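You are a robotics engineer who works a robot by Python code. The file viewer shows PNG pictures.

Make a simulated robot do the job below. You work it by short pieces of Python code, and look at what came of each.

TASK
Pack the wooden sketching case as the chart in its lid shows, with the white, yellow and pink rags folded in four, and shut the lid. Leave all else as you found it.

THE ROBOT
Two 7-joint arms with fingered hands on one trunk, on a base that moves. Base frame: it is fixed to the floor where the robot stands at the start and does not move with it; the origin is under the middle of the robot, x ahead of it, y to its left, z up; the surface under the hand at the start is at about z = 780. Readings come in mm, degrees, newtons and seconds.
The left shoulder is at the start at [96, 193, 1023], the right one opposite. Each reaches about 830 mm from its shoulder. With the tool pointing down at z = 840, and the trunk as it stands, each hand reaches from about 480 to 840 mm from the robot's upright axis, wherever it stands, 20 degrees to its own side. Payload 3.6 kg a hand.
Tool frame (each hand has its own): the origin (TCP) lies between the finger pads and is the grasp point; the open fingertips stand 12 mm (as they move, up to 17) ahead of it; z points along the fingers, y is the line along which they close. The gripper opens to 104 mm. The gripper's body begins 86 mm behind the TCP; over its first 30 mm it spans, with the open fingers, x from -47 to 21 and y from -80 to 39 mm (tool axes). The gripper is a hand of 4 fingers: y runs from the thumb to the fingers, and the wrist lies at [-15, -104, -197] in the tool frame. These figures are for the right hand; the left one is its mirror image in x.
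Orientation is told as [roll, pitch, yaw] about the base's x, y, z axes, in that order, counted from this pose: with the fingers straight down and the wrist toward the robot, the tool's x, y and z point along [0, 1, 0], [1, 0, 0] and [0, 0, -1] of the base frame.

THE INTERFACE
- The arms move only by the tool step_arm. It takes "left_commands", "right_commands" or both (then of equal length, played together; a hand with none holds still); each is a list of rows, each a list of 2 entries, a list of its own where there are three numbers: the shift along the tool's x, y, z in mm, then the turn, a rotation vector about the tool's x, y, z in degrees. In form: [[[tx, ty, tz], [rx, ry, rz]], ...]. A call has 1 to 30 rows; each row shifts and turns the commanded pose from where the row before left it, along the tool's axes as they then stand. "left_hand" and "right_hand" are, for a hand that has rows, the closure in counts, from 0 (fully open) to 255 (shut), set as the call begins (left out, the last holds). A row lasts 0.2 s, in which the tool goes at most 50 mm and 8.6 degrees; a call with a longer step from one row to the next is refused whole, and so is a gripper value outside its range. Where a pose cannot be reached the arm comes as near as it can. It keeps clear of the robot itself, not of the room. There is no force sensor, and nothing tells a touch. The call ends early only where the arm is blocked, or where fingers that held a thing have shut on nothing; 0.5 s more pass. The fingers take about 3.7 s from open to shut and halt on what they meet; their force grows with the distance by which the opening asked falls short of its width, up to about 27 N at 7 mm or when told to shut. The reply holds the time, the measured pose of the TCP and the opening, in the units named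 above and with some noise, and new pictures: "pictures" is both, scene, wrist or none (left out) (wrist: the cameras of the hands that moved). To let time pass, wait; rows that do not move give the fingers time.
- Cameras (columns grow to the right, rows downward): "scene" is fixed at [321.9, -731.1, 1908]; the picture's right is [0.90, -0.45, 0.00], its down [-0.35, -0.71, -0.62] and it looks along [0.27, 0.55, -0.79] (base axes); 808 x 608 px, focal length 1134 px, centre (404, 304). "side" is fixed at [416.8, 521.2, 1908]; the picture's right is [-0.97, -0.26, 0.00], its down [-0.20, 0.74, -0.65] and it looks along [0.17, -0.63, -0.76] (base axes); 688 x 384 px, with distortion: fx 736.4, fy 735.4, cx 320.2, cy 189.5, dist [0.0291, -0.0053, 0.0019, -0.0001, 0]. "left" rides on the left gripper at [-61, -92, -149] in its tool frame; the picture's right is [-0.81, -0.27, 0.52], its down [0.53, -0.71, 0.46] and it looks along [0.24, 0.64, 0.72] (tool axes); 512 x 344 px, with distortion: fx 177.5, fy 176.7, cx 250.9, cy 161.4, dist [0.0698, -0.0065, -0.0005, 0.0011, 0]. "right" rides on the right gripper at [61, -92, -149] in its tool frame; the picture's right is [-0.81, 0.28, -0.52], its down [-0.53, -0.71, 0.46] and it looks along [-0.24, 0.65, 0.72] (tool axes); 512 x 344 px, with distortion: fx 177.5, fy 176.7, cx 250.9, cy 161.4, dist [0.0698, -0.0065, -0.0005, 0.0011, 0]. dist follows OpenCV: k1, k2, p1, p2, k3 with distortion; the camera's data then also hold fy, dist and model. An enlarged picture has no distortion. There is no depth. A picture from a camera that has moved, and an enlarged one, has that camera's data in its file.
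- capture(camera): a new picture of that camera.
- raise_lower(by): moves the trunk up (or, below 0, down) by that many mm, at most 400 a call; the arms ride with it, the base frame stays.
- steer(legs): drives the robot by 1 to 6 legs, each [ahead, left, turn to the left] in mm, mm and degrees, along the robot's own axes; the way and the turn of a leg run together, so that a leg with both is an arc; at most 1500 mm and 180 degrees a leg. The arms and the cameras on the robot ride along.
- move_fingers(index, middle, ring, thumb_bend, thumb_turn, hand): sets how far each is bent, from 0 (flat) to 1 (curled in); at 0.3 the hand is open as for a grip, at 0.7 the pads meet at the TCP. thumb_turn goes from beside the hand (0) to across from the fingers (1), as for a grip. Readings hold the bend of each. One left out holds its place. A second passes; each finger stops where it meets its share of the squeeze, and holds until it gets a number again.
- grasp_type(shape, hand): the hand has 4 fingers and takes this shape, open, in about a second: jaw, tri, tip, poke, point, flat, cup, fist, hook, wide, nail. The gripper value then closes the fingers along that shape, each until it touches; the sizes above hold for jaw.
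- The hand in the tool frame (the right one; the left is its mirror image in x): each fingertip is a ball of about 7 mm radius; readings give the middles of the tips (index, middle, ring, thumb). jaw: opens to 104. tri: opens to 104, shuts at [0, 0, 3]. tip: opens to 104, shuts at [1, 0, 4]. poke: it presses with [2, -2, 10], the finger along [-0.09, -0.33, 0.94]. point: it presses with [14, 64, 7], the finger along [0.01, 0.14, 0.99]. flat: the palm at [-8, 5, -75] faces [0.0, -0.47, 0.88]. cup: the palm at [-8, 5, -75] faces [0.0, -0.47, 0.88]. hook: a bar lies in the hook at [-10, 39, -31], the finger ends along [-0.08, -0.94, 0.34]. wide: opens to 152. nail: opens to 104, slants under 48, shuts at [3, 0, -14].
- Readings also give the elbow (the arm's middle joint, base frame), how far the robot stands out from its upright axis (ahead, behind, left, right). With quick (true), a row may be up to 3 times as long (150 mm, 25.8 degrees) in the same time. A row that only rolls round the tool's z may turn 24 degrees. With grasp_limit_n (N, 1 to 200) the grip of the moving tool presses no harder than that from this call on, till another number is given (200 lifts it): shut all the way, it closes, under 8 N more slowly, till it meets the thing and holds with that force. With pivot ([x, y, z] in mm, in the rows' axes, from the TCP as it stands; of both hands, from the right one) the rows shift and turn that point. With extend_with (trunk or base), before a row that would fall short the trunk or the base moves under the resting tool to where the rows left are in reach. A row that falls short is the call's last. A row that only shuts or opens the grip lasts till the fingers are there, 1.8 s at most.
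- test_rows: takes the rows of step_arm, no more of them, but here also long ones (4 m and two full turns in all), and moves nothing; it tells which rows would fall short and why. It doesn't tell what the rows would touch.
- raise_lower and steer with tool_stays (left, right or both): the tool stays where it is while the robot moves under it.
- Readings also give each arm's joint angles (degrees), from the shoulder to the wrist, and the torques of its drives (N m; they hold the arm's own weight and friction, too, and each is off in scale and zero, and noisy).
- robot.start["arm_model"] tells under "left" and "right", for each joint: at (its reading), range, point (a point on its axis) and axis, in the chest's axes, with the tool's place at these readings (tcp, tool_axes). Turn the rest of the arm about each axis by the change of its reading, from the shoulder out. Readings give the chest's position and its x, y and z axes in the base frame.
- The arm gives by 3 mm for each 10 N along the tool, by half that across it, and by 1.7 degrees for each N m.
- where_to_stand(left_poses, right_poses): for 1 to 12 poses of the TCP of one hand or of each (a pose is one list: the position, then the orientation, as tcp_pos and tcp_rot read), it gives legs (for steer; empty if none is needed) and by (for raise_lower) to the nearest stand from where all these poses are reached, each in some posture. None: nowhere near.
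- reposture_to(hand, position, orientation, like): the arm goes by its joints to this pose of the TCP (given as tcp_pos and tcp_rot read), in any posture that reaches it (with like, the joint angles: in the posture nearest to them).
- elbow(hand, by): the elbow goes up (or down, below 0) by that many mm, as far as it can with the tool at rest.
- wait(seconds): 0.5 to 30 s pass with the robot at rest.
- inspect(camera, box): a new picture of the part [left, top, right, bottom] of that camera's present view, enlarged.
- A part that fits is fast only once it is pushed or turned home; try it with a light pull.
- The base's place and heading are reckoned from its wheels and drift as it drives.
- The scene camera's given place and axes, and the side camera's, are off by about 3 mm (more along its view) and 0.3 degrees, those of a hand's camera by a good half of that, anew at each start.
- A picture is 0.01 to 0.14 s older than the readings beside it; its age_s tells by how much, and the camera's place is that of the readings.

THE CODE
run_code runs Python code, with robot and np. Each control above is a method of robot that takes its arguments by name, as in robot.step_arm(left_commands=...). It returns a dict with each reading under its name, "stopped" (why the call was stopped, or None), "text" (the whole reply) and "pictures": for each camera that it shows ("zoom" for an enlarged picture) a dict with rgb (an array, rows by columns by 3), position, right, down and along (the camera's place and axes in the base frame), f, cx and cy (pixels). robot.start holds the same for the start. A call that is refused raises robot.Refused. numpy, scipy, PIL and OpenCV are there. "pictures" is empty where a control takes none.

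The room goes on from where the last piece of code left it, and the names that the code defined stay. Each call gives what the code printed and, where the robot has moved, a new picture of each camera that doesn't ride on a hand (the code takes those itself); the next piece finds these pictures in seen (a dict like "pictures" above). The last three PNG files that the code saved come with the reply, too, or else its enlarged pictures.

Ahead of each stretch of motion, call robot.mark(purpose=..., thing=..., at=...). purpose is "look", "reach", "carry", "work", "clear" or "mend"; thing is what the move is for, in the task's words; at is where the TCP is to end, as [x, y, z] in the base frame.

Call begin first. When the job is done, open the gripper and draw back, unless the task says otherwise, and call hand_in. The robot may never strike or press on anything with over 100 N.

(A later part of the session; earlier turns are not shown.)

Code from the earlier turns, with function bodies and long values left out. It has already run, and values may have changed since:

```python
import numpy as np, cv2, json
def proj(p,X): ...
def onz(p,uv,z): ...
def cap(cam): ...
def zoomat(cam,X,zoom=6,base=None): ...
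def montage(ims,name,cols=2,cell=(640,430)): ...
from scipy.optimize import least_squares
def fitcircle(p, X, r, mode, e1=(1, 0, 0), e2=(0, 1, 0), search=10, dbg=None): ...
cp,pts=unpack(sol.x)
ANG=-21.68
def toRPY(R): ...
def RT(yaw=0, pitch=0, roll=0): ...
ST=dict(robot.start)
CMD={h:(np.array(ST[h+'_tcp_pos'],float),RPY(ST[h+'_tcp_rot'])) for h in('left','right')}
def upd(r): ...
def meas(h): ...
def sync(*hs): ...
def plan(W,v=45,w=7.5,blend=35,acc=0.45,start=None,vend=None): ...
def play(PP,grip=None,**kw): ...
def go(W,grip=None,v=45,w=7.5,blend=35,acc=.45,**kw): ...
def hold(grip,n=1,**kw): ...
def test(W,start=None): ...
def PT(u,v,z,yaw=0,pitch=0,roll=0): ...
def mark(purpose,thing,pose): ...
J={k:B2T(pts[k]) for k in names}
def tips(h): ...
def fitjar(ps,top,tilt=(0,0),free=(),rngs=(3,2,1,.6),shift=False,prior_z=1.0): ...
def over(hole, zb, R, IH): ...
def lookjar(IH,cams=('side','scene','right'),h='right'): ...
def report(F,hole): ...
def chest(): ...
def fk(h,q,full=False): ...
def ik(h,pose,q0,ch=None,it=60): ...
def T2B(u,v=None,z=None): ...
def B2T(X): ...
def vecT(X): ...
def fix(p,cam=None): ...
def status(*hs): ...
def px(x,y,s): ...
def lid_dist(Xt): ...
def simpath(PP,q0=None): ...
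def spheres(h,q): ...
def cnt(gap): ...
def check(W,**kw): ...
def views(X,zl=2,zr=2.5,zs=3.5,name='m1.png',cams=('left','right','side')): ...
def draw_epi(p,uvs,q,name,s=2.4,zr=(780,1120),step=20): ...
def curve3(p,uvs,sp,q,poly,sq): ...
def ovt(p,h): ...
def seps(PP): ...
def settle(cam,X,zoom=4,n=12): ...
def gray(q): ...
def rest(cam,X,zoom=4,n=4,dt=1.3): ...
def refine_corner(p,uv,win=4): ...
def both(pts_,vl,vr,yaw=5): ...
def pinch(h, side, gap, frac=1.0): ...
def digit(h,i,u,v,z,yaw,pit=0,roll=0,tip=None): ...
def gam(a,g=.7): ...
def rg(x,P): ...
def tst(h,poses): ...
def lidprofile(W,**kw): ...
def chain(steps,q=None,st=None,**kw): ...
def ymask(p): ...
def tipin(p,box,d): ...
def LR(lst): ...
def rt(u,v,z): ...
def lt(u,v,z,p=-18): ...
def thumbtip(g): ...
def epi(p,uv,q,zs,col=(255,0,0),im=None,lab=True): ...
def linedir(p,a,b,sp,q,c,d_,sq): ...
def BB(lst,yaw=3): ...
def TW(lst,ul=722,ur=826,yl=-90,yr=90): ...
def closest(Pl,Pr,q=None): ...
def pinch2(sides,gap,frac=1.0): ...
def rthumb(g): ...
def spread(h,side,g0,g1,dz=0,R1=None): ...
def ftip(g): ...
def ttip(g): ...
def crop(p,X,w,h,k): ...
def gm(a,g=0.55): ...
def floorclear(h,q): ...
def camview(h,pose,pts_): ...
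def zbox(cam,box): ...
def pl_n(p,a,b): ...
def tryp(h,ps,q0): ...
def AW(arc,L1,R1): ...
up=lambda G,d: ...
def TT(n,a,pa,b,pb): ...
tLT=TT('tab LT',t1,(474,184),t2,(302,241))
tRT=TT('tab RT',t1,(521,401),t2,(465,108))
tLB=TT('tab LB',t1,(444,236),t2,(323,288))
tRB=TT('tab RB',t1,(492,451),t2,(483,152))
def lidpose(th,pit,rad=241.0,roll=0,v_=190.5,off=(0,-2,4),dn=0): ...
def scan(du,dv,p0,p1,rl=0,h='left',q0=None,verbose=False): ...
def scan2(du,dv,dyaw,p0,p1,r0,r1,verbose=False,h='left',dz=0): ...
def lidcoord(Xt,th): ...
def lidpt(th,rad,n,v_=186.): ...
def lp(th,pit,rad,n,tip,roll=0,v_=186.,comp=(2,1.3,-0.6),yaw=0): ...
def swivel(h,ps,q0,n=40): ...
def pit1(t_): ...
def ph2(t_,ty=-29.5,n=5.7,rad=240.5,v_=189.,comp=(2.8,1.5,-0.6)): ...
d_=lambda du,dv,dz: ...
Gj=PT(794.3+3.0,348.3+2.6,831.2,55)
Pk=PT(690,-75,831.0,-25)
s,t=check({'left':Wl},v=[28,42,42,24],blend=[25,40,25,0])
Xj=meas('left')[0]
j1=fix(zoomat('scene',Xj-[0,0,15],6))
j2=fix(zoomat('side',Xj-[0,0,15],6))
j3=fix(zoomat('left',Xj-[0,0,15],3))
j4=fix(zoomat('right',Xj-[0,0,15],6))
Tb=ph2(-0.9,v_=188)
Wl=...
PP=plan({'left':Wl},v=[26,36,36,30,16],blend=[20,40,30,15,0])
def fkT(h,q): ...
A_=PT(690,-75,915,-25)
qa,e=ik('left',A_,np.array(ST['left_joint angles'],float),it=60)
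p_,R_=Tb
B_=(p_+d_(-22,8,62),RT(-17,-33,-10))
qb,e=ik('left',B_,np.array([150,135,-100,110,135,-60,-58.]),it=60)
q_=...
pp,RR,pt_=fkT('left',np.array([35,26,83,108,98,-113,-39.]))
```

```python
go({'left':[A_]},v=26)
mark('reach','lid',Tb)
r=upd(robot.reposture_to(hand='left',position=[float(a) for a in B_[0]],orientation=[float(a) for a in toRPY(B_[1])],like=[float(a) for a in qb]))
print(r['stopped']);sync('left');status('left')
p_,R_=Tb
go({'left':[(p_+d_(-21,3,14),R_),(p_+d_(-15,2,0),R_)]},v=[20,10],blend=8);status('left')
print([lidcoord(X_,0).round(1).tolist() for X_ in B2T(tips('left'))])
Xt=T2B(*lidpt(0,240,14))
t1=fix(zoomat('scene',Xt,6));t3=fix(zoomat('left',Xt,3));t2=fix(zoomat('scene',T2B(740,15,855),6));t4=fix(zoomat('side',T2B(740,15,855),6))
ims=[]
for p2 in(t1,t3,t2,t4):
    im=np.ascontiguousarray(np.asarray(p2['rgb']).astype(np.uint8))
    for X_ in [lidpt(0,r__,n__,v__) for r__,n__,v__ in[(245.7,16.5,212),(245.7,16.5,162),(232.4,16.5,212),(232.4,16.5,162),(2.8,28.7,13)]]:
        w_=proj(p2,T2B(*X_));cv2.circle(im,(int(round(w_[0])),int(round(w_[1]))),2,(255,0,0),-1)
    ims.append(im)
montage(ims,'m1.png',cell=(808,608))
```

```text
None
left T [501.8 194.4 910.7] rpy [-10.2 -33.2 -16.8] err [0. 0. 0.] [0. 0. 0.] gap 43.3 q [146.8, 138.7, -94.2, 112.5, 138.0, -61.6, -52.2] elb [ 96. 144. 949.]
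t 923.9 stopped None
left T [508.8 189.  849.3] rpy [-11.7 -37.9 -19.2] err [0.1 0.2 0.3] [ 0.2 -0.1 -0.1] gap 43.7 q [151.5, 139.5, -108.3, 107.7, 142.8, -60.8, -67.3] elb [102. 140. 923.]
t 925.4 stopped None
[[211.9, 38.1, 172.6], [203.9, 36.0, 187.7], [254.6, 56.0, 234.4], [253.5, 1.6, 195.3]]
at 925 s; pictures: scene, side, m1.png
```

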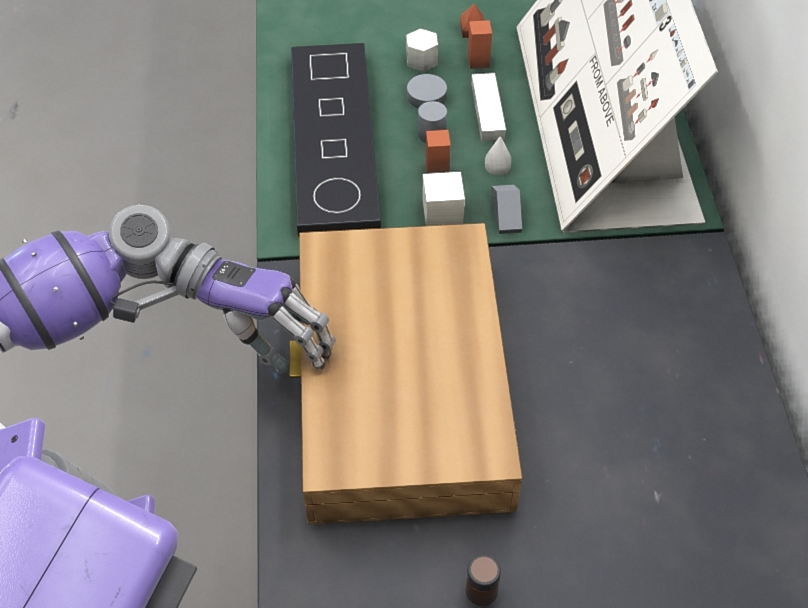

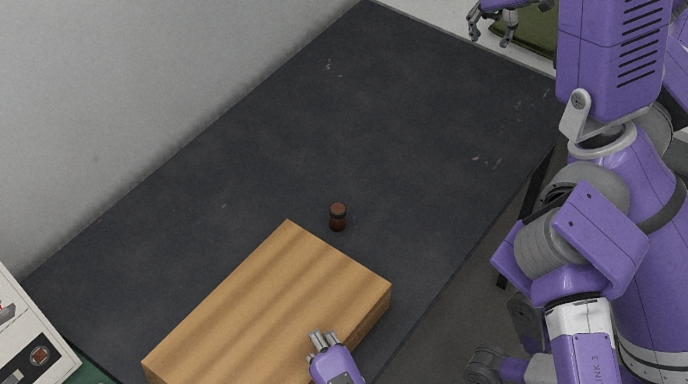

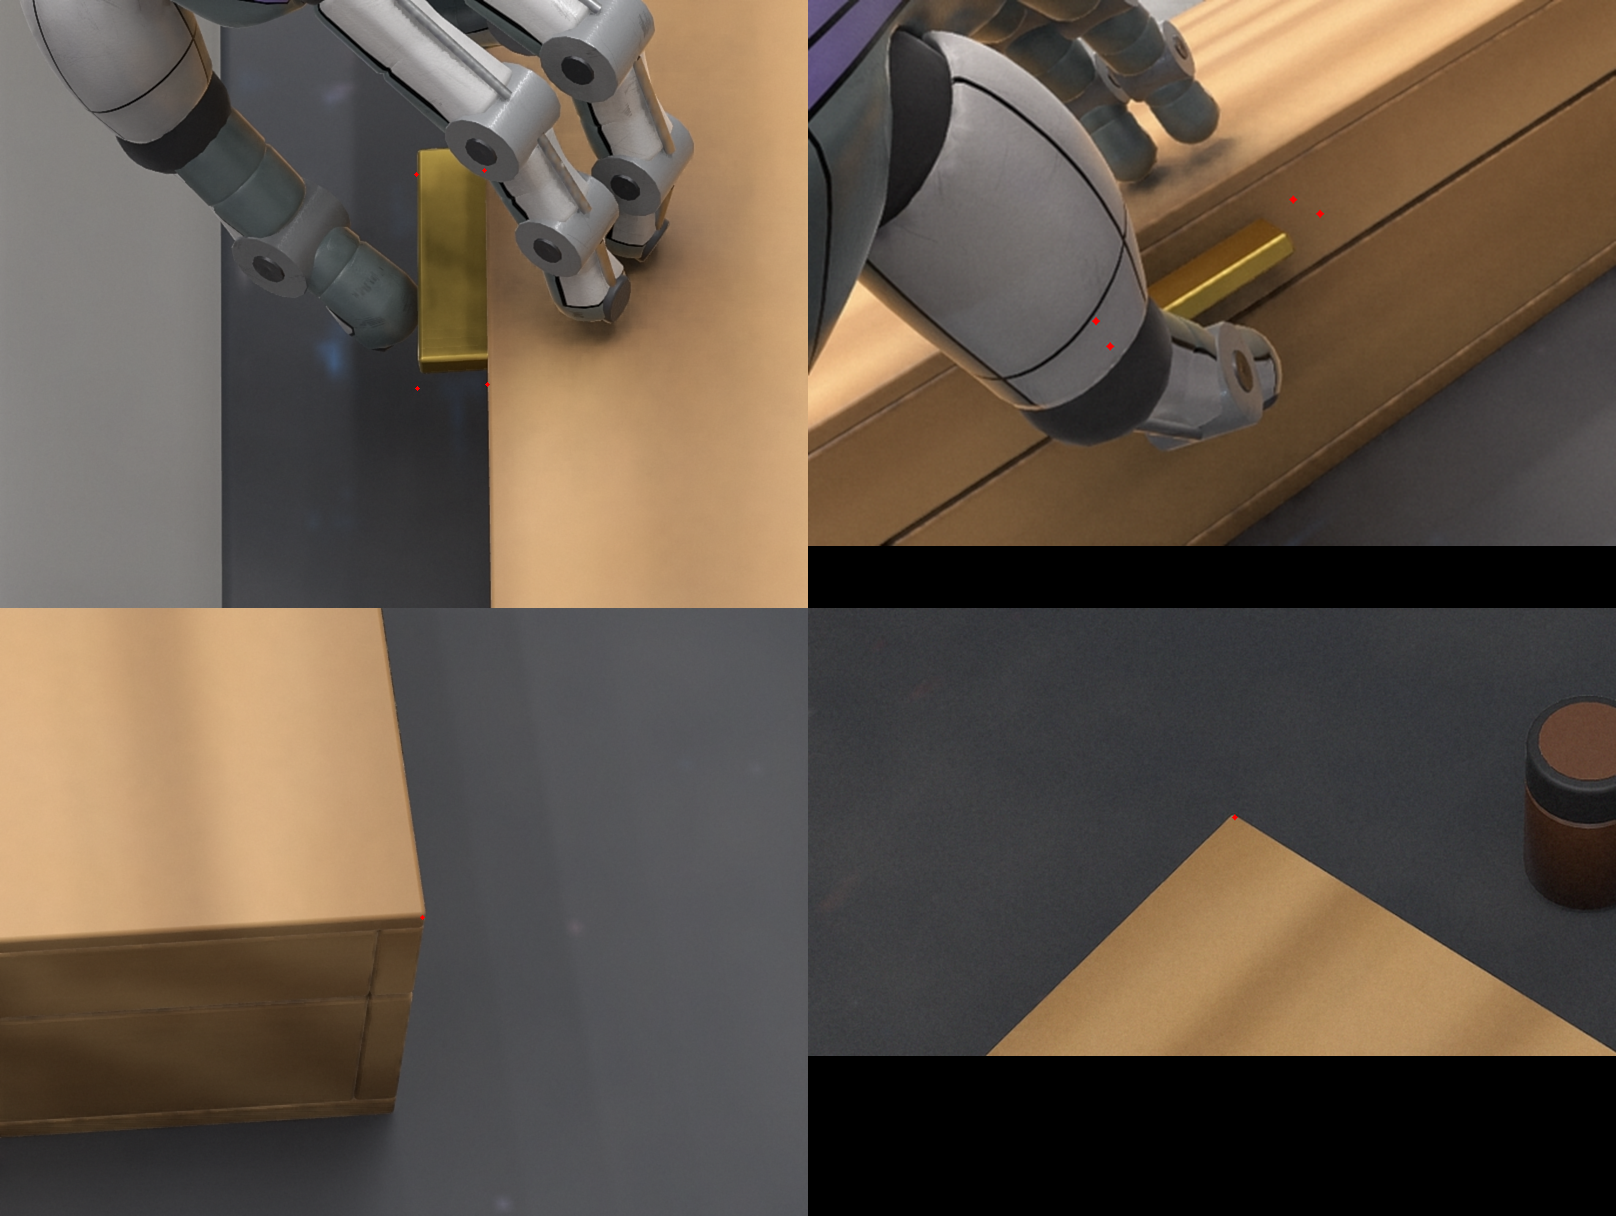

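```python
PROF=[(106,9.8,0,3),(85,-7,0,3),(66,-21,0,3),(60,-25,0,2),(50,-29,-2,0),(40,-31,-6,-3),(30,-32,-10,-6),(20,-33,-13,-8),(10,-35,-16,-10),(0,-38,-18,-12),(-5,-38,-18,-12)]
C0=(0,0,-0.2)
rows=[ph2(-0.8,rad=r__,v_=188,comp=C0) for r__ in(250,245,241.5)]+[ph2(t_,v_=188,comp=C0,rad=240.3) for t_ in[-0.4,0.6,2.2,4.4,7,10,13.4,17,20.6,24.2,27.8,31.4,35,38.6,42.2,45.8,49,51.8,54,55.4,56]]
rows2=[ph2(t_,ty=np.interp(i,[-1,4.8],[-29.5,-15.3]),rad=240.3,v_=188,comp=C0) for i,t_ in enumerate([56.6,58,60,62.5,65.3,68.3,71.3,74.3,77.2,80,82.8,85.6,88.4,91.2,94,96.6,98.8,100.6,101.9,102.8,103.4,103.7])]
t=test({'left':rows});print(t[:80]);t2_=test({'left':[rows[5],rows[14],rows[-1]]+rows2});print(t2_[:80])
if 'every row' in t and 'every row' in t2_:
    mark('work','lid',rows2[-1])
    play({'left':rows});status('left')
    print([lidcoord(X_,56).round(1).tolist() for X_ in B2T(tips('left'))])
    Xt=T2B(*lidpt(56,240,14))
    t1=fix(zoomat('scene',Xt,6));t3=fix(zoomat('left',Xt,3))
    montage([t1,t3],'m1.png',cell=(808,608))
```

```text
every row is in reach
left fingertips at the last pose, as now bent (base frame)
every row is in reach
left fingertips at the last pose, as now bent (base frame)
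left T [ 636.7  189.  1045.8] rpy [  1.2 -26.3  -1.9] err [0.2 0.  0.5] [ 0.1  0.3 -0.2] gap 43.7 q [101.4, 121.2, -46.4, 117.3, 108.4, -39.3, 2.4] elb [ 176.  195. 1103.]
t 930.4 stopped None
[[231.6, 63.7, 180.0], [231.7, 65.0, 197.3], [295.0, 36.3, 214.1], [240.9, 5.5, 189.6]]
at 930 s; pictures: scene, side, m1.png
```

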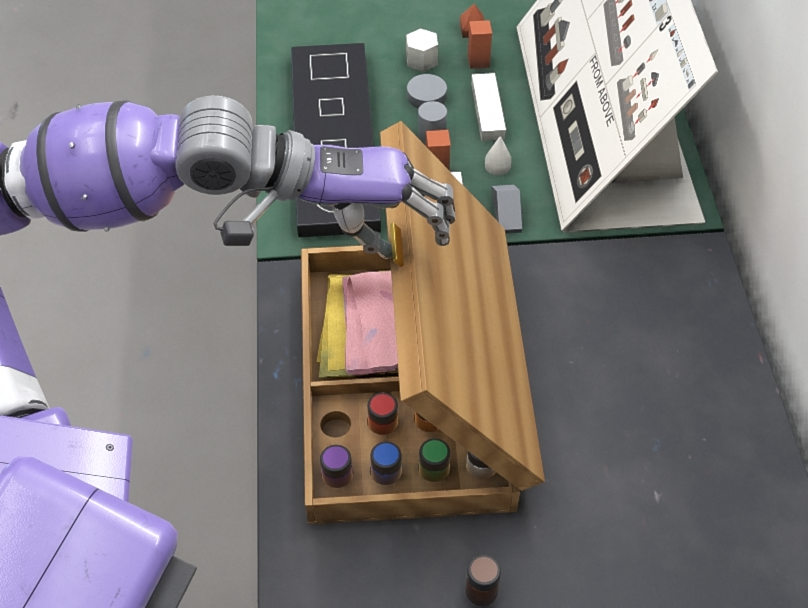

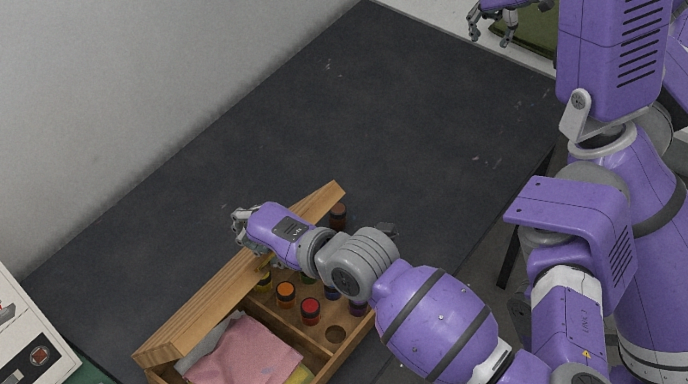

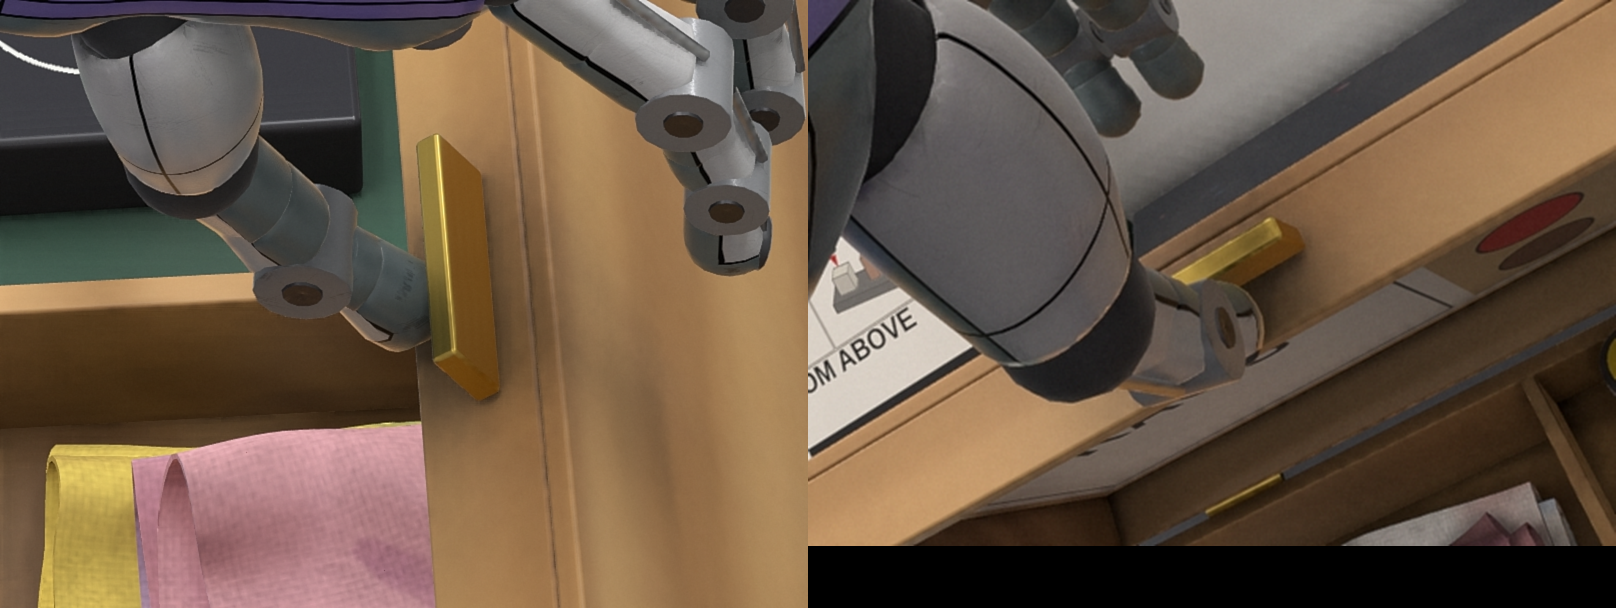

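```python
t=test({'left':rows2});print(t[:60])
if 'every row' in t:
    play({'left':rows2},{'left':cnt(15)});status('left')
    print([lidcoord(X_,105).round(1).tolist() for X_ in B2T(tips('left'))])
Xt=T2B(*lidpt(105,240,14))
t1=fix(zoomat('scene',Xt,6));t3=fix(zoomat('left',Xt,3))
j1=fix(zoomat('scene',T2B(688,-76,836),6));j2=fix(zoomat('side',T2B(688,-76,836),6))
for p2 in(j1,j2):
    Y,rr,ql=fitcircle(p2,T2B(686,-76,836),13.4,-1);print(B2T(Y).round(1),round(rr,2),round(ql,2))
im=np.ascontiguousarray(np.asarray(t1['rgb']).astype(np.uint8))
for X_ in(tLT,tRT,tLB,tRB):
    w_=proj(t1,T2B(*X_));cv2.circle(im,(int(round(w_[0])),int(round(w_[1]))),2,(255,0,0),-1)
montage([im,t3,j1,j2],'m1.png',cell=(808,608))
```

```text
every row is in reach
left fingertips at the last pose, as n
left T [ 820.1  185.2 1059.9] rpy [ 3.4  8.1 -0.9] err [ 0.8 -1.1 -0.1] [ 0.4 -0.  -0.1] gap 3.1 q [-4.3, 138.7, 32.3, 44.3, 131.5, -73.0, -13.9] elb [ 476.  111. 1194.]
t 935.1 stopped None
[[241.6, 19.9, 176.6], [243.0, 20.9, 194.1], [302.3, 1.4, 205.8], [240.5, 1.2, 186.4]]
[686.3 -75.7 836. ] 13.38 1.0
[684.9 -70.6 836. ] 11.92 0.22
at 935 s; pictures: scene, side, m1.png
```

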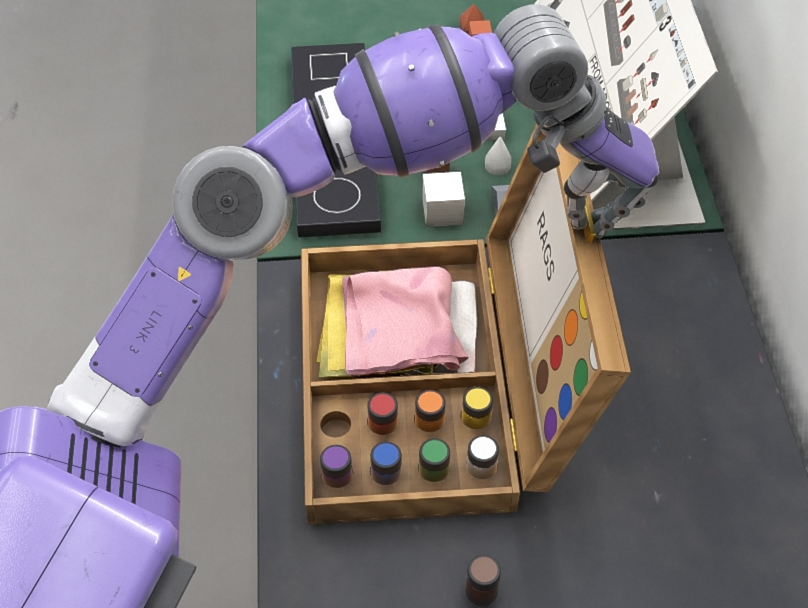

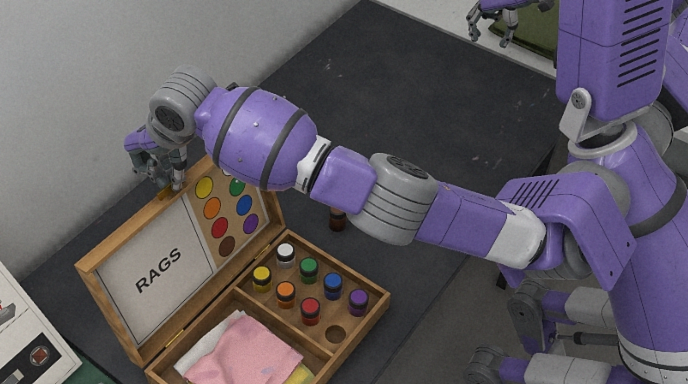

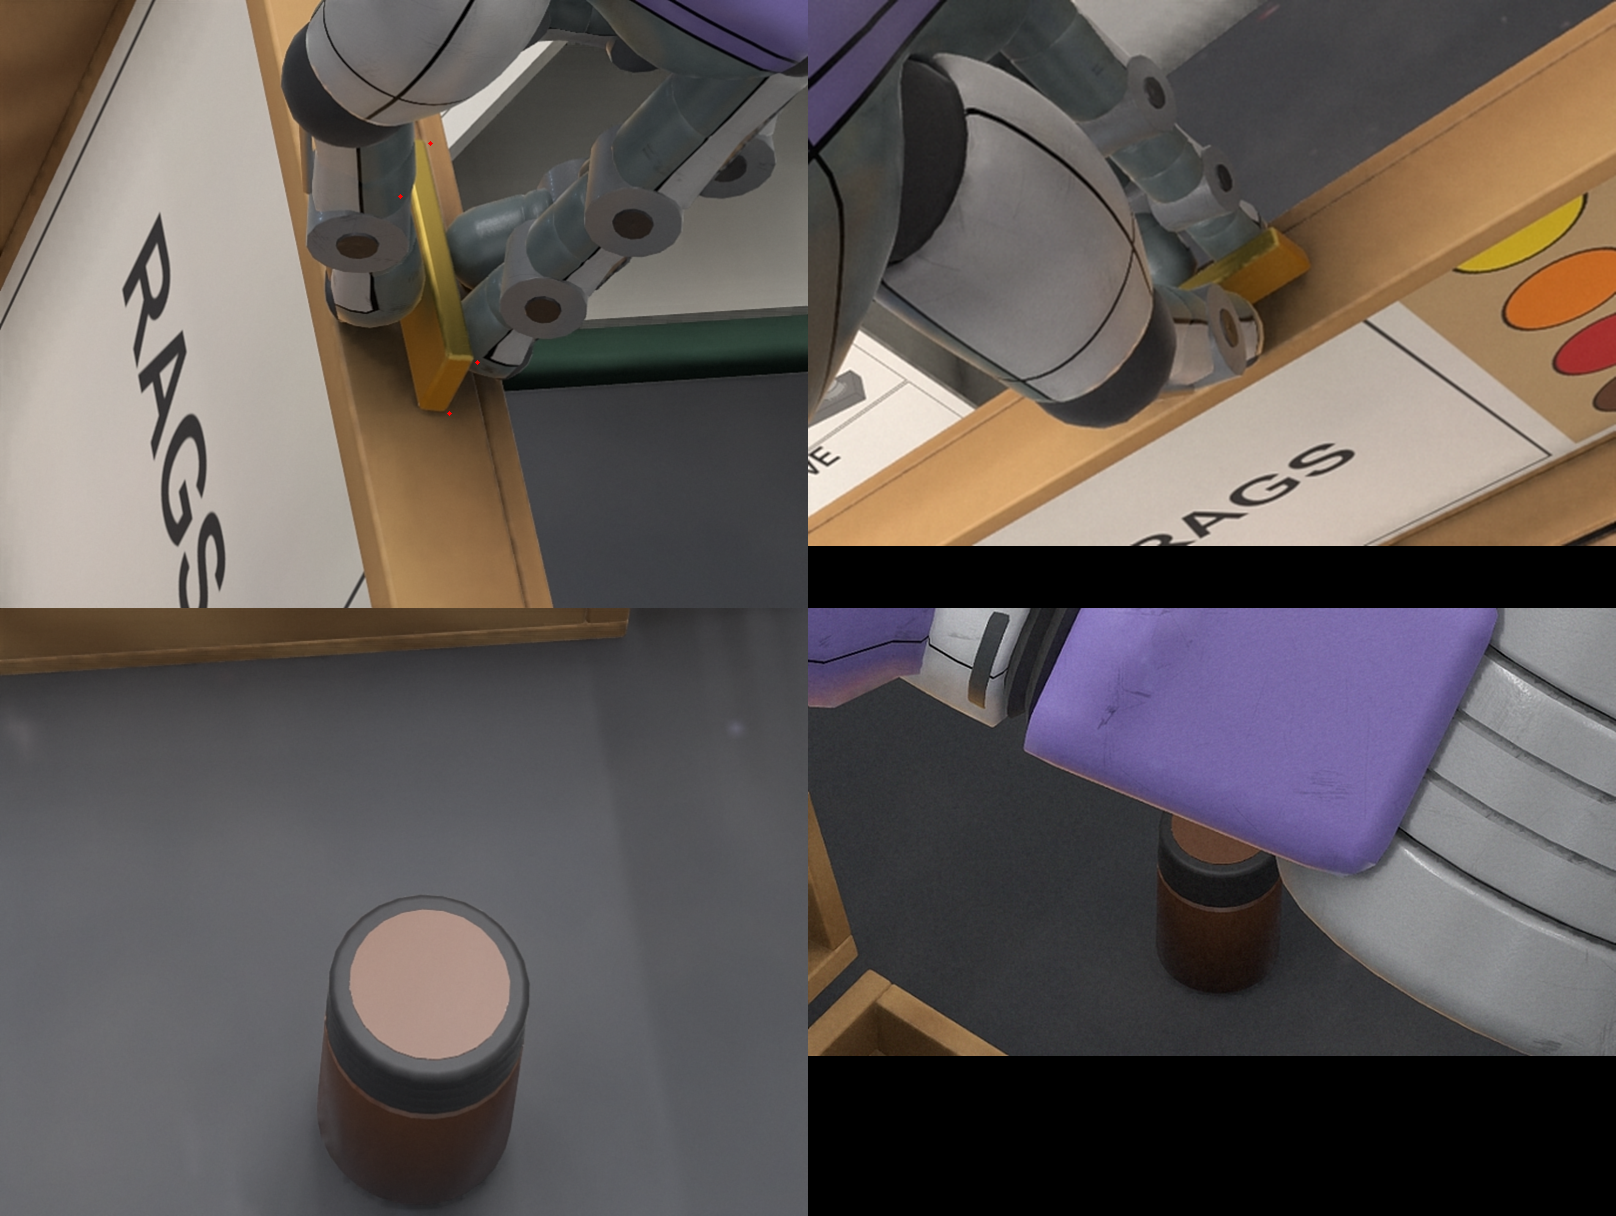

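```python
p_,R_=CMD['left'];mark('clear','lid',(p_+d_(0,0,50),R_))
hold({'left':cnt(48)},2)
go({'left':[(p_+d_(7,0,26),R_),(p_+d_(-25,-8,52),RT(-3,2,2))]},v=[12,22],blend=12);status('left')
J['brown']=np.array([686.3,-75.7,836.])
Gj=PT(686.3,-75.7,831.8,-25)
Wl=[PT(720,90,1085,-12,0,0),PT(690,-60,960,-23),up(Gj,50),Gj]
print(test({'left':Wl})[:600])
PP=plan({'left':Wl},v=40);q_=np.array(ST['left_joint angles'],float)
for ps in PP['left']:
    q_,e=ik('left',ps,q_,it=30);print(round(e),q_.round().astype(int).tolist(),floorclear('left',q_)[0])
B_=up(Gj,85);qb,e=ik('left',B_,np.array([135,50,-70,128,85,-98,45.]),it=80);print(e,qb.round())
qa=np.array(ST['left_joint angles'],float)
for f_ in np.linspace(0,1,11):
    q_=qa+(qb-qa)*f_;pp,RR,pt_=fkT('left',q_);S_=spheres('left',q_);print(B2T(pp).round(),(toRPY(RR)-[0,0,ANG]).round(),B2T(pt_[3]).round(),floorclear('left',q_)[0],round((lid_dist(B2T(S_[0]))-S_[1]).min()))
```

```text
left T [ 794.2  177.6 1112.2] rpy [ 2.2  2.2 -3. ] err [-0.1 -0.7  0.2] [ 0.3  0.1 -0. ] gap 47.6 q [5.7, 133.9, 35.8, 52.3, 126.5, -74.0, -11.2] elb [ 435.  131. 1207.]
t 938.3 stopped None
every row is in reach
left fingertips at the last pose, as now bent (base frame): [[624.0, -350.0, 826.0], [637.0, -338.0, 826.0], [622.0, -299.0, 887.0], [587.0, -298.0, 828.0]]
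0 [8, 132, 35, 56, 126, -73, -10] (241, 0)
0 [13, 129, 34, 66, 124, -71, -6] (244, 0)
0 [19, 125, 32, 78, 121, -70, -1] (246, 0)
0 [25, 122, 31, 88, 119, -69, 3] (247, 0)
0 [27, 119, 30, 97, 117, -66, 7] (237, 19)
0 [27, 119, 29, 104, 115, -63, 12] (213, 19)
0 [26, 119, 29, 110, 113, -58, 16] (189, 19)
0 [25, 120, 28, 116, 110, -54, 20] (168, 19)
0 [22, 122, 28, 121, 107, -48, 25] (151, 20)
0 [19, 123, 26, 125, 101, -43, 30] (127, 20)
0 [15, 125, 24, 128, 93, -37, 36] (101, 20)
0 [10, 126, 22, 130, 82, -32, 44] (79, 20)
0 [6, 126, 21, 130, 74, -30, 51] (68, 20)
0 [4, 125, 21, 130, 71, -30, 53] (63, 19)
0.0 [123.  70. -66. 127.  81. -75.  33.]
[ 794.  177. 1112.] [ 2.  2. -3.] [ 436.  130. 1208.] (240, 0) 66
[ 742.  233. 1104.] [2. 3. 5.] [ 388.  157. 1204.] (245, 0) 59
[ 696.  269. 1077.] [ 1.  5. 11.] [ 347.  180. 1186.] (244, 19) 66
[ 664.  282. 1036.] [-2.  7. 14.] [ 317.  199. 1158.] (202, 19) 82
[649. 273. 989.] [-5.  9. 14.] [ 299.  214. 1123.] (154, 19) 84
[650. 241. 947.] [-8. 10. 11.] [ 296.  224. 1087.] (110, 19) 70
[662. 192. 916.] [-10.  10.   6.] [ 307.  229. 1054.] (78, 19) 49
[679. 129. 899.] [-11.   9.  -0.] [ 329.  229. 1028.] (62, 19) 28
[691.  59. 897.] [-10.   6.  -8.] [ 360.  224. 1014.] (62, 19) 15
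[694. -12. 905.] [ -6.   3. -16.] [ 396.  215. 1013.] (75, 19) 22
[686. -76. 917.] [  0.  -0. -25.] [ 430.  201. 1026.] (115, 20) 76
at 938 s; pictures: scene, side
```

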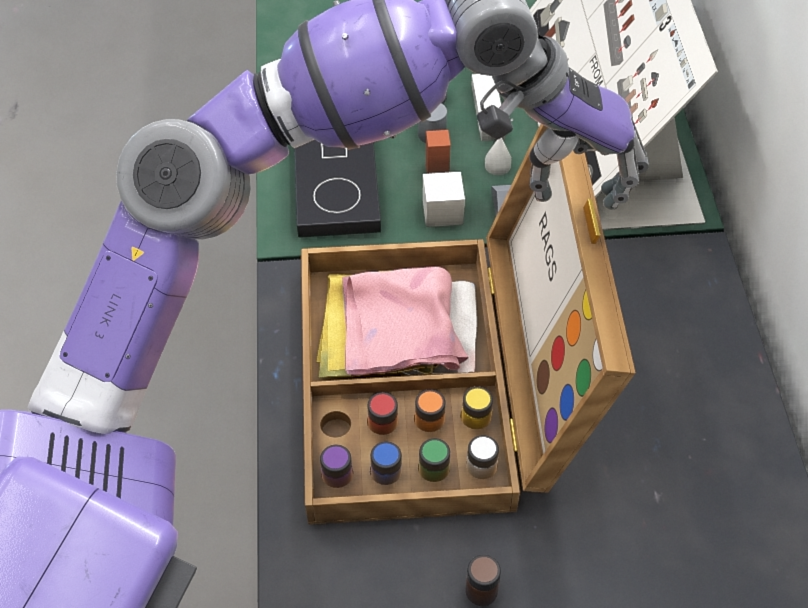

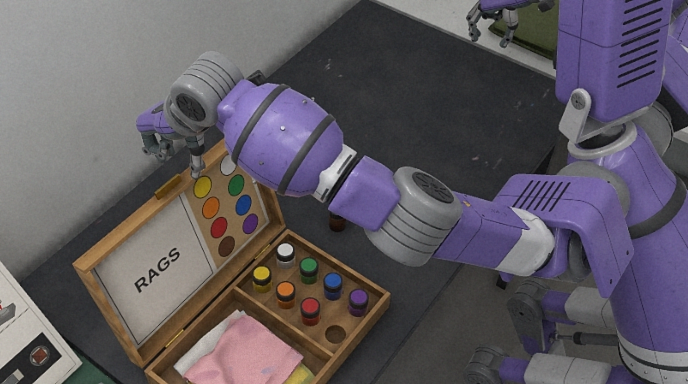

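```python
hs=[]
for c__ in('scene','side'):
    p2=fix(zoomat(c__,pts['L1'],6));Y,rr,ql=fitcircle(p2,pts['L1'],17.9,1,search=6);print(c__,B2T(Y).round(2),round(rr,2),round(ql,2));hs.append((p2,Y,ql))
Gj=PT(687.6,-76.4,832.0,-25)
Wl=[PT(715,85,1085,-12,0,0),PT(686,-62,960,-23),up(Gj,50),Gj]
s,t=check({'left':Wl},v=[40,40,36,20],blend=[40,40,22,0])
if 'every row' in t and s['ik']<1 and s['lid']>15:
    mark('reach','brown paint jar',Gj)
    go({'left':Wl},v=[40,40,36,20],blend=[40,40,22,0]);status('left')
    j3=fix(zoomat('left',T2B(*J['brown']),3));Y,rr,ql=fitcircle(j3,T2B(*J['brown']),13.4,-1);print(B2T(Y).round(1),round(rr,2),round(ql,2))
    print(B2T(tips('left')).round(1).tolist())
montage([hs[0][0],hs[1][0],j3],'m1.png',cell=(808,608))
```

```text
scene [543.51 127.57 805.84] 17.68 1.0
side [543.56 127.54 805.84] 17.67 1.0
{'ik': 0, 'lid': 45, 'arms': 397, 'wall': 229, 'q': {'left': array([  4., 125.,  22., 130.,  71., -30.,  52.])}, 'elb': {'left': array([ 424.,  165., 1168.])}} every row is in reach
left T [686.9 -76.5 830.9] rpy [ -0.    0.1 -25.1] err [-0.7 -0.1 -1.1] [ 0.1  0.1 -0.1] gap 47.6 q [2.6, 124.2, 23.5, 129.9, 70.8, -31.7, 51.6] elb [ 424.  169. 1162.]
t 941.6 stopped None
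[685.2 -75.5 836. ] 13.33 0.83
[[711.6, -98.6, 827.0], [719.5, -82.6, 827.4], [691.3, -50.3, 886.3], [658.3, -63.3, 828.0]]
at 942 s; pictures: scene, side, m1.png
```

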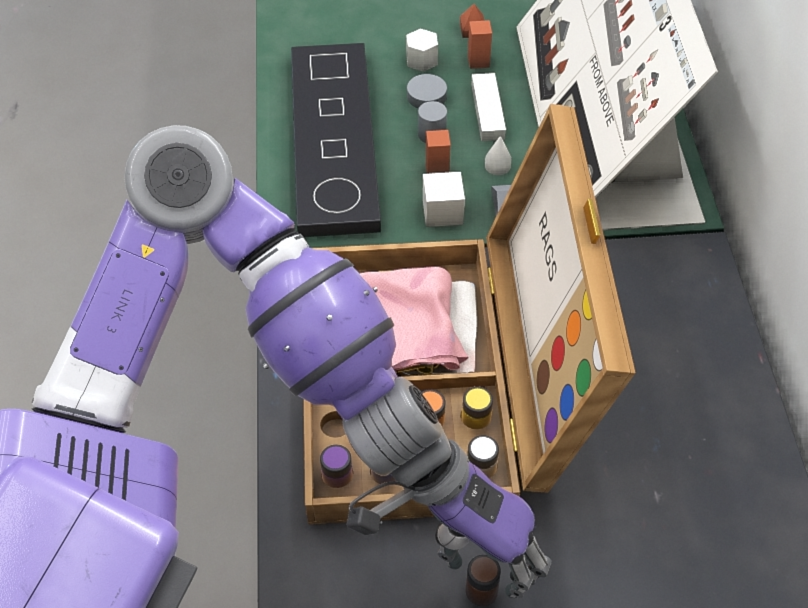

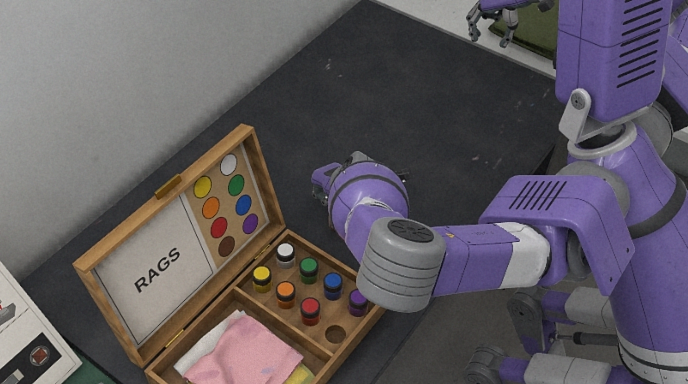

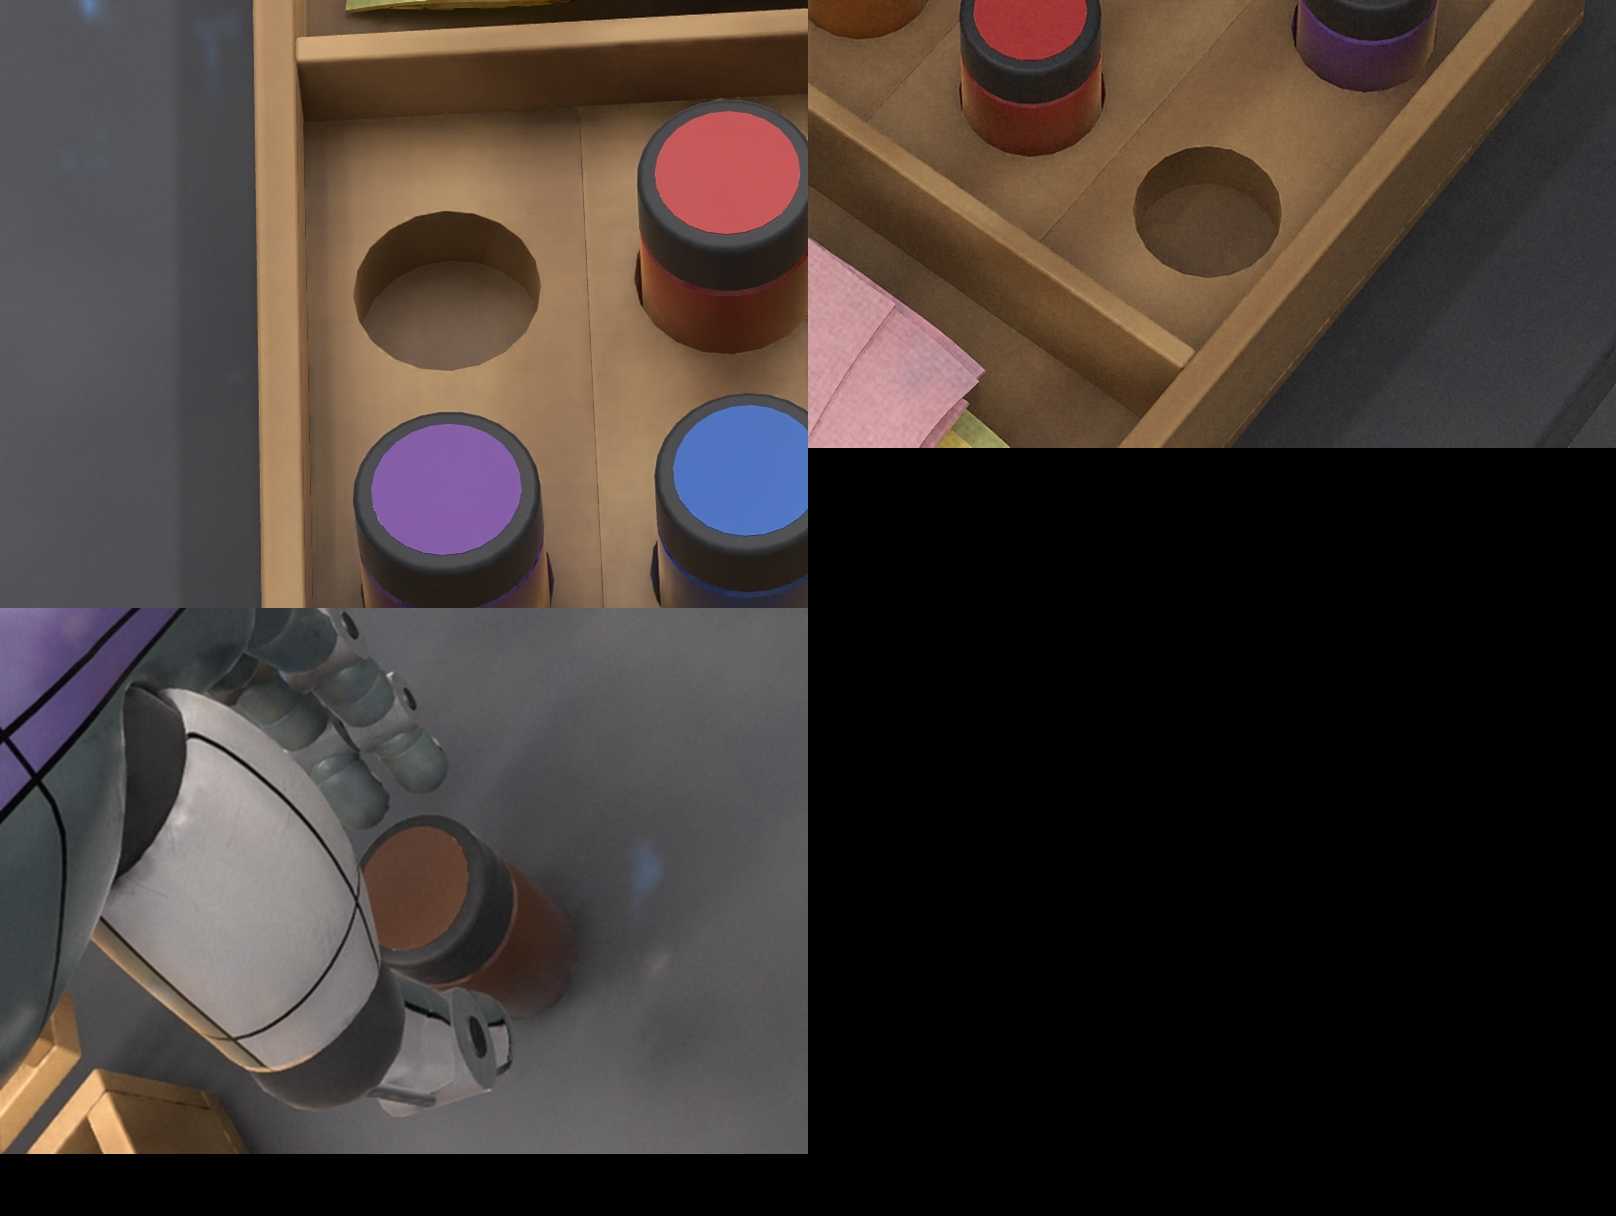

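```python
J['L1']=np.array([543.53,127.55,805.84]);pts['L1']=T2B(*J['L1'])
go({'left':[PT(687.6,-76.4,833.4,-25)]},v=6)
hold({'left':255},grasp_limit_n=10);status('left');print(np.array(ST['left_fingertips']).round(1).tolist())
zt=B2T(meas('left')[0])[2]
IH=(np.array([0,-1.7,-(836-zt)]),np.array([0,0,-1.]))
tg=over('L1',811.5,RT(-50),IH);tt=B2T(tg[0]);print(tt)
Wl=[PT(680,-66,918,-27),PT(tt[0],tt[1],918,-50),tg]
s,t=check({'left':Wl},v=[30,40,20],blend=[22,16,0]);print(test({'left':Wl+[over('L1',788,RT(-50),IH)]})[:60])
if 'every row' in t and s['ik']<1 and 22<ST['left_finger_gap']<38:
    mark('carry','brown paint jar',over('L1',788,RT(-50),IH))
    go({'left':Wl},v=[30,40,20],blend=[22,16,0]);status('left')
    ps,top,ax=lookjar(IH,cams=('scene','side','left'),h='left')
    montage(ps,'m1.png',cell=(808,608))
```

```text
left T [686.8 -76.4 832.3] rpy [  0.    0.1 -25. ] err [-0.8 -0.  -1.1] [ 0.1  0.1 -0. ] gap 26.5 q [2.8, 124.2, 23.5, 130.0, 71.2, -31.8, 51.4] elb [ 423.  169. 1162.]
t 944.0 stopped None
[[-9.6, 19.5, 4.6], [8.0, 19.7, 3.8], [25.3, -6.4, -60.8], [-0.4, -21.2, 3.4]]
[544.62273894 126.24772445 862.16049034]
{'ik': 0, 'lid': 64, 'arms': 403, 'wall': 330, 'q': {'left': array([  30.,   52.,   51.,  119.,   96., -112.,  -34.])}, 'elb': {'left': array([295., 177., 848.])}} every row is in reach
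every row is in reach
left fingertips at the last pose, as n
left T [544.4 126.7 862. ] rpy [  0.1   0.2 -50. ] err [-0.2  0.4 -0.1] [ 0.2 -0.  -0. ] gap 25.7 q [11.5, 59.5, 57.6, 118.8, 102.3, -98.8, -36.7] elb [253. 198. 893.]
t 947.5 stopped None
at 948 s; pictures: scene, side, m1.png
```

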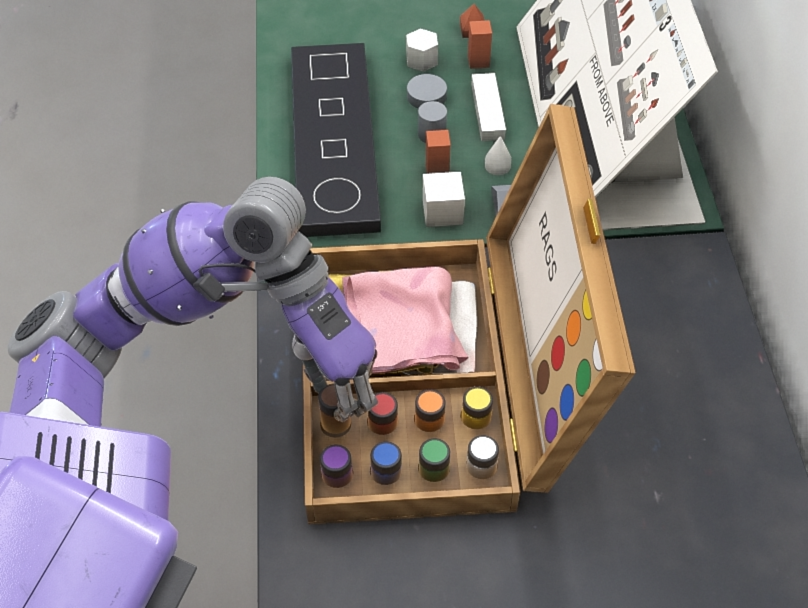

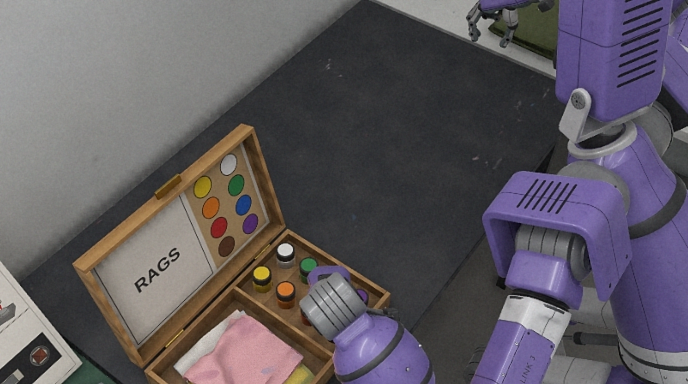

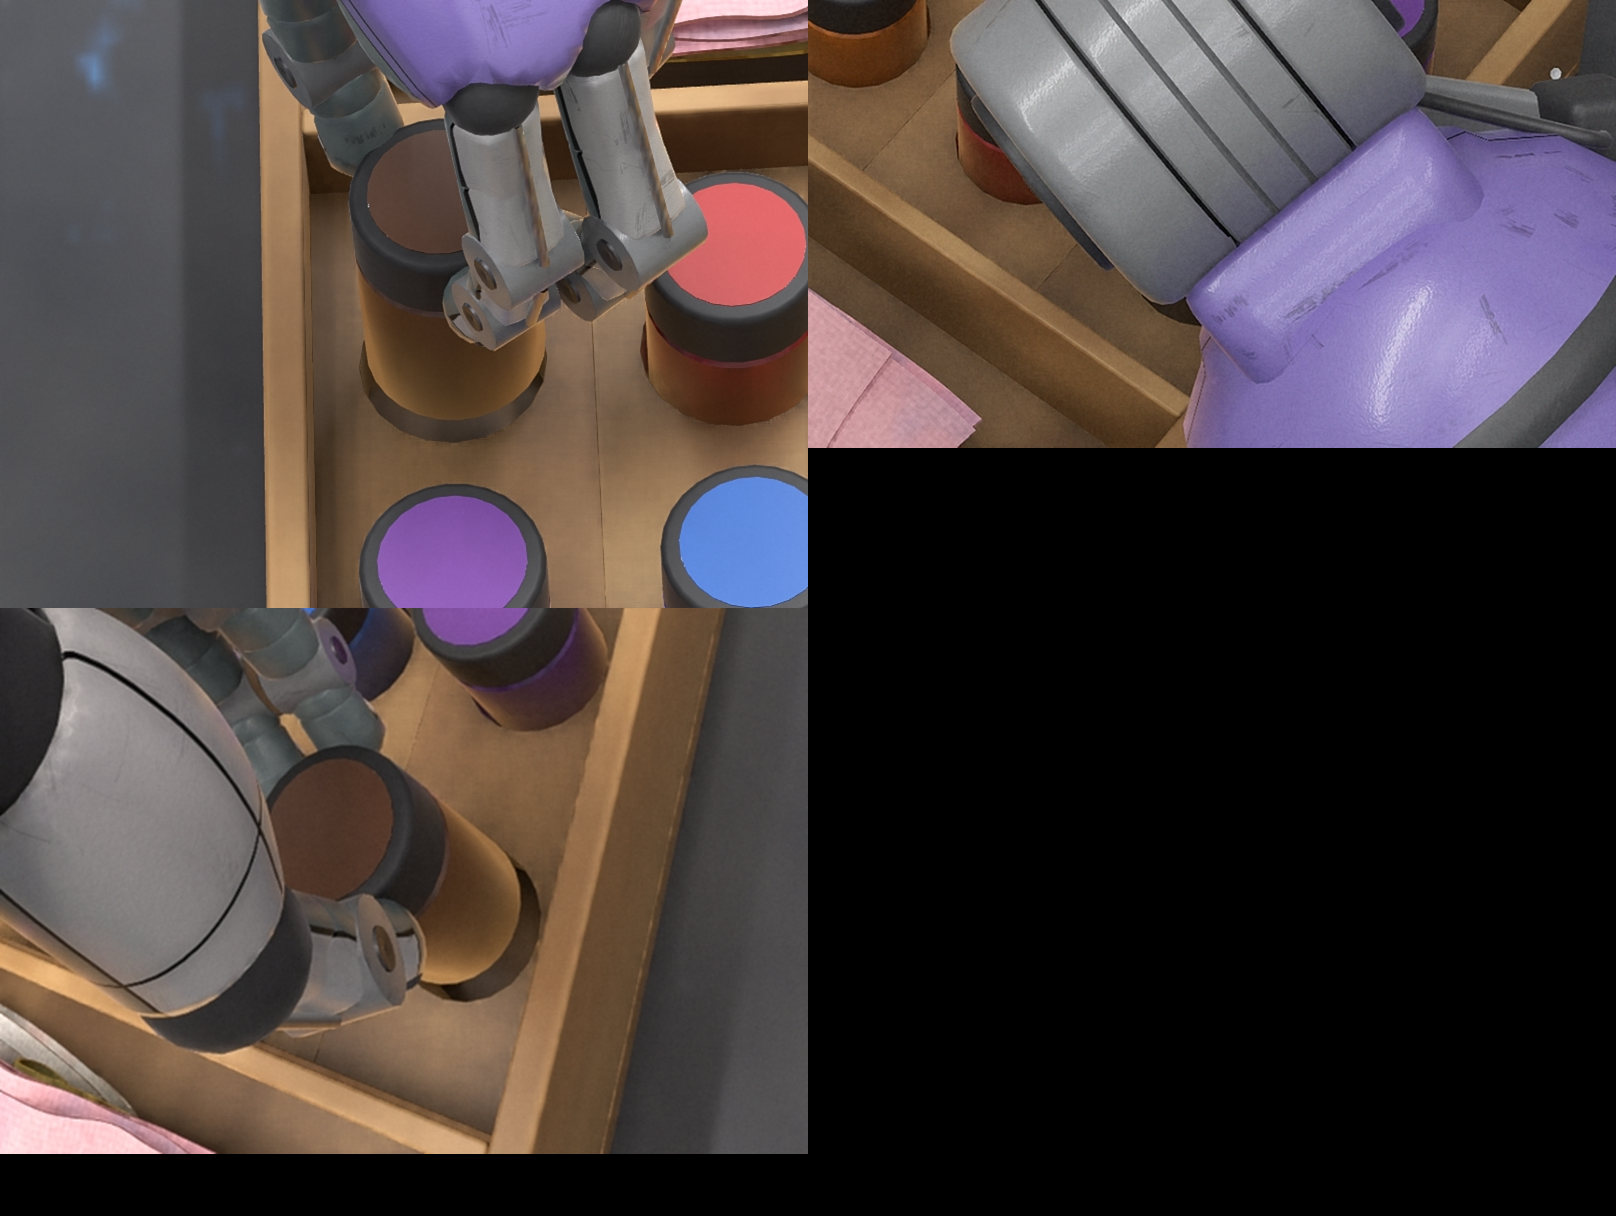

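```python
base=cap('left');ob=[]
for nm,uv_ in(('purple',(542.4,63.5)),('blue',(595.8,62.8)),('red',(597,126.8)),('green',(649,62))):
    X0=T2B(*uv_,842.2);p2=fix(zoomat('scene',X0,6));Y,rr,ql=fitcircle(p2,X0,13.4,-1,search=5)
    p3=fix(zoomat('left',Y,4,base));Y2,rr2,ql2=fitcircle(p3,Y,13.4,-1,search=5)
    print(nm,B2T(Y).round(2),round(ql,2),'left offset',vecT(Y2-Y).round(2),round(rr2,2),round(ql2,2))
sl=808/512
hp_=[B2T(onz(ps[2],px(x_,y_-608,sl),805.84)) for x_,y_ in[(521,869),(533,886),(540,908),(539,932),(531,958),(515,981),(493,996),(468,1001),(443,997)]]
hp_=np.array(hp_)[:,:2];r2=least_squares(lambda c:np.linalg.norm(hp_-c,axis=1)-17.67,J['L1'][:2]);print('hole in left cam',(r2.x-J['L1'][:2]).round(2),r2.fun.round(2))
F=fitjar([ps[0],ps[2]],top,ax[:2]/ax[2],shift=True);report(F,'L1');print(F['x'][5:])
pc=dict(ps[2]);pc['position']=np.array(pc['position'])-d_(*(r2.x-J['L1'][:2]),0)
F2=fitjar([ps[0],pc],top,ax[:2]/ax[2]);report(F2,'L1');print(vecT(F2['ax']))
montage(F['ims']+F2['ims'],'m1.png',cell=(808,608))
```

```text
purple [542.32  63.1  842.2 ] 1.0 left offset [-1.63  1.97  0.  ] 13.35 1.0
blue [596.66  62.45 842.2 ] 1.0 left offset [-1.75  2.12  0.  ] 13.56 0.51
red [597.38 126.21 842.2 ] 0.8 left offset [-3.47  3.41  0.  ] 13.52 0.27
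green [649.54  61.95 842.2 ] 1.0 left offset [5.47 3.98 0.  ] 13.3 0.2
hole in left cam [-1.53  1.43] [-0.53 -0.19  0.1   0.02  0.13  0.26  0.15 -0.26 -0.55]
bottom-hole [ 0.87 -1.76  7.49] top-hole [ 0.73 -1.87 61.69] tilt [112.3 222.4] [[23, 19, 28, 7], [28, 15, 28, 10]]
[1.37076234 2.53513749]
bottom-hole [ 0.88 -1.22  6.44] top-hole [ 0.61 -1.17 60.64] tilt [112.2 222.6] [[22, 19, 28, 8], [27, 18, 27, 9]]
[-4.98710173e-03  9.24446328e-04  9.99987137e-01]
at 948 s; pictures: m1.png
```

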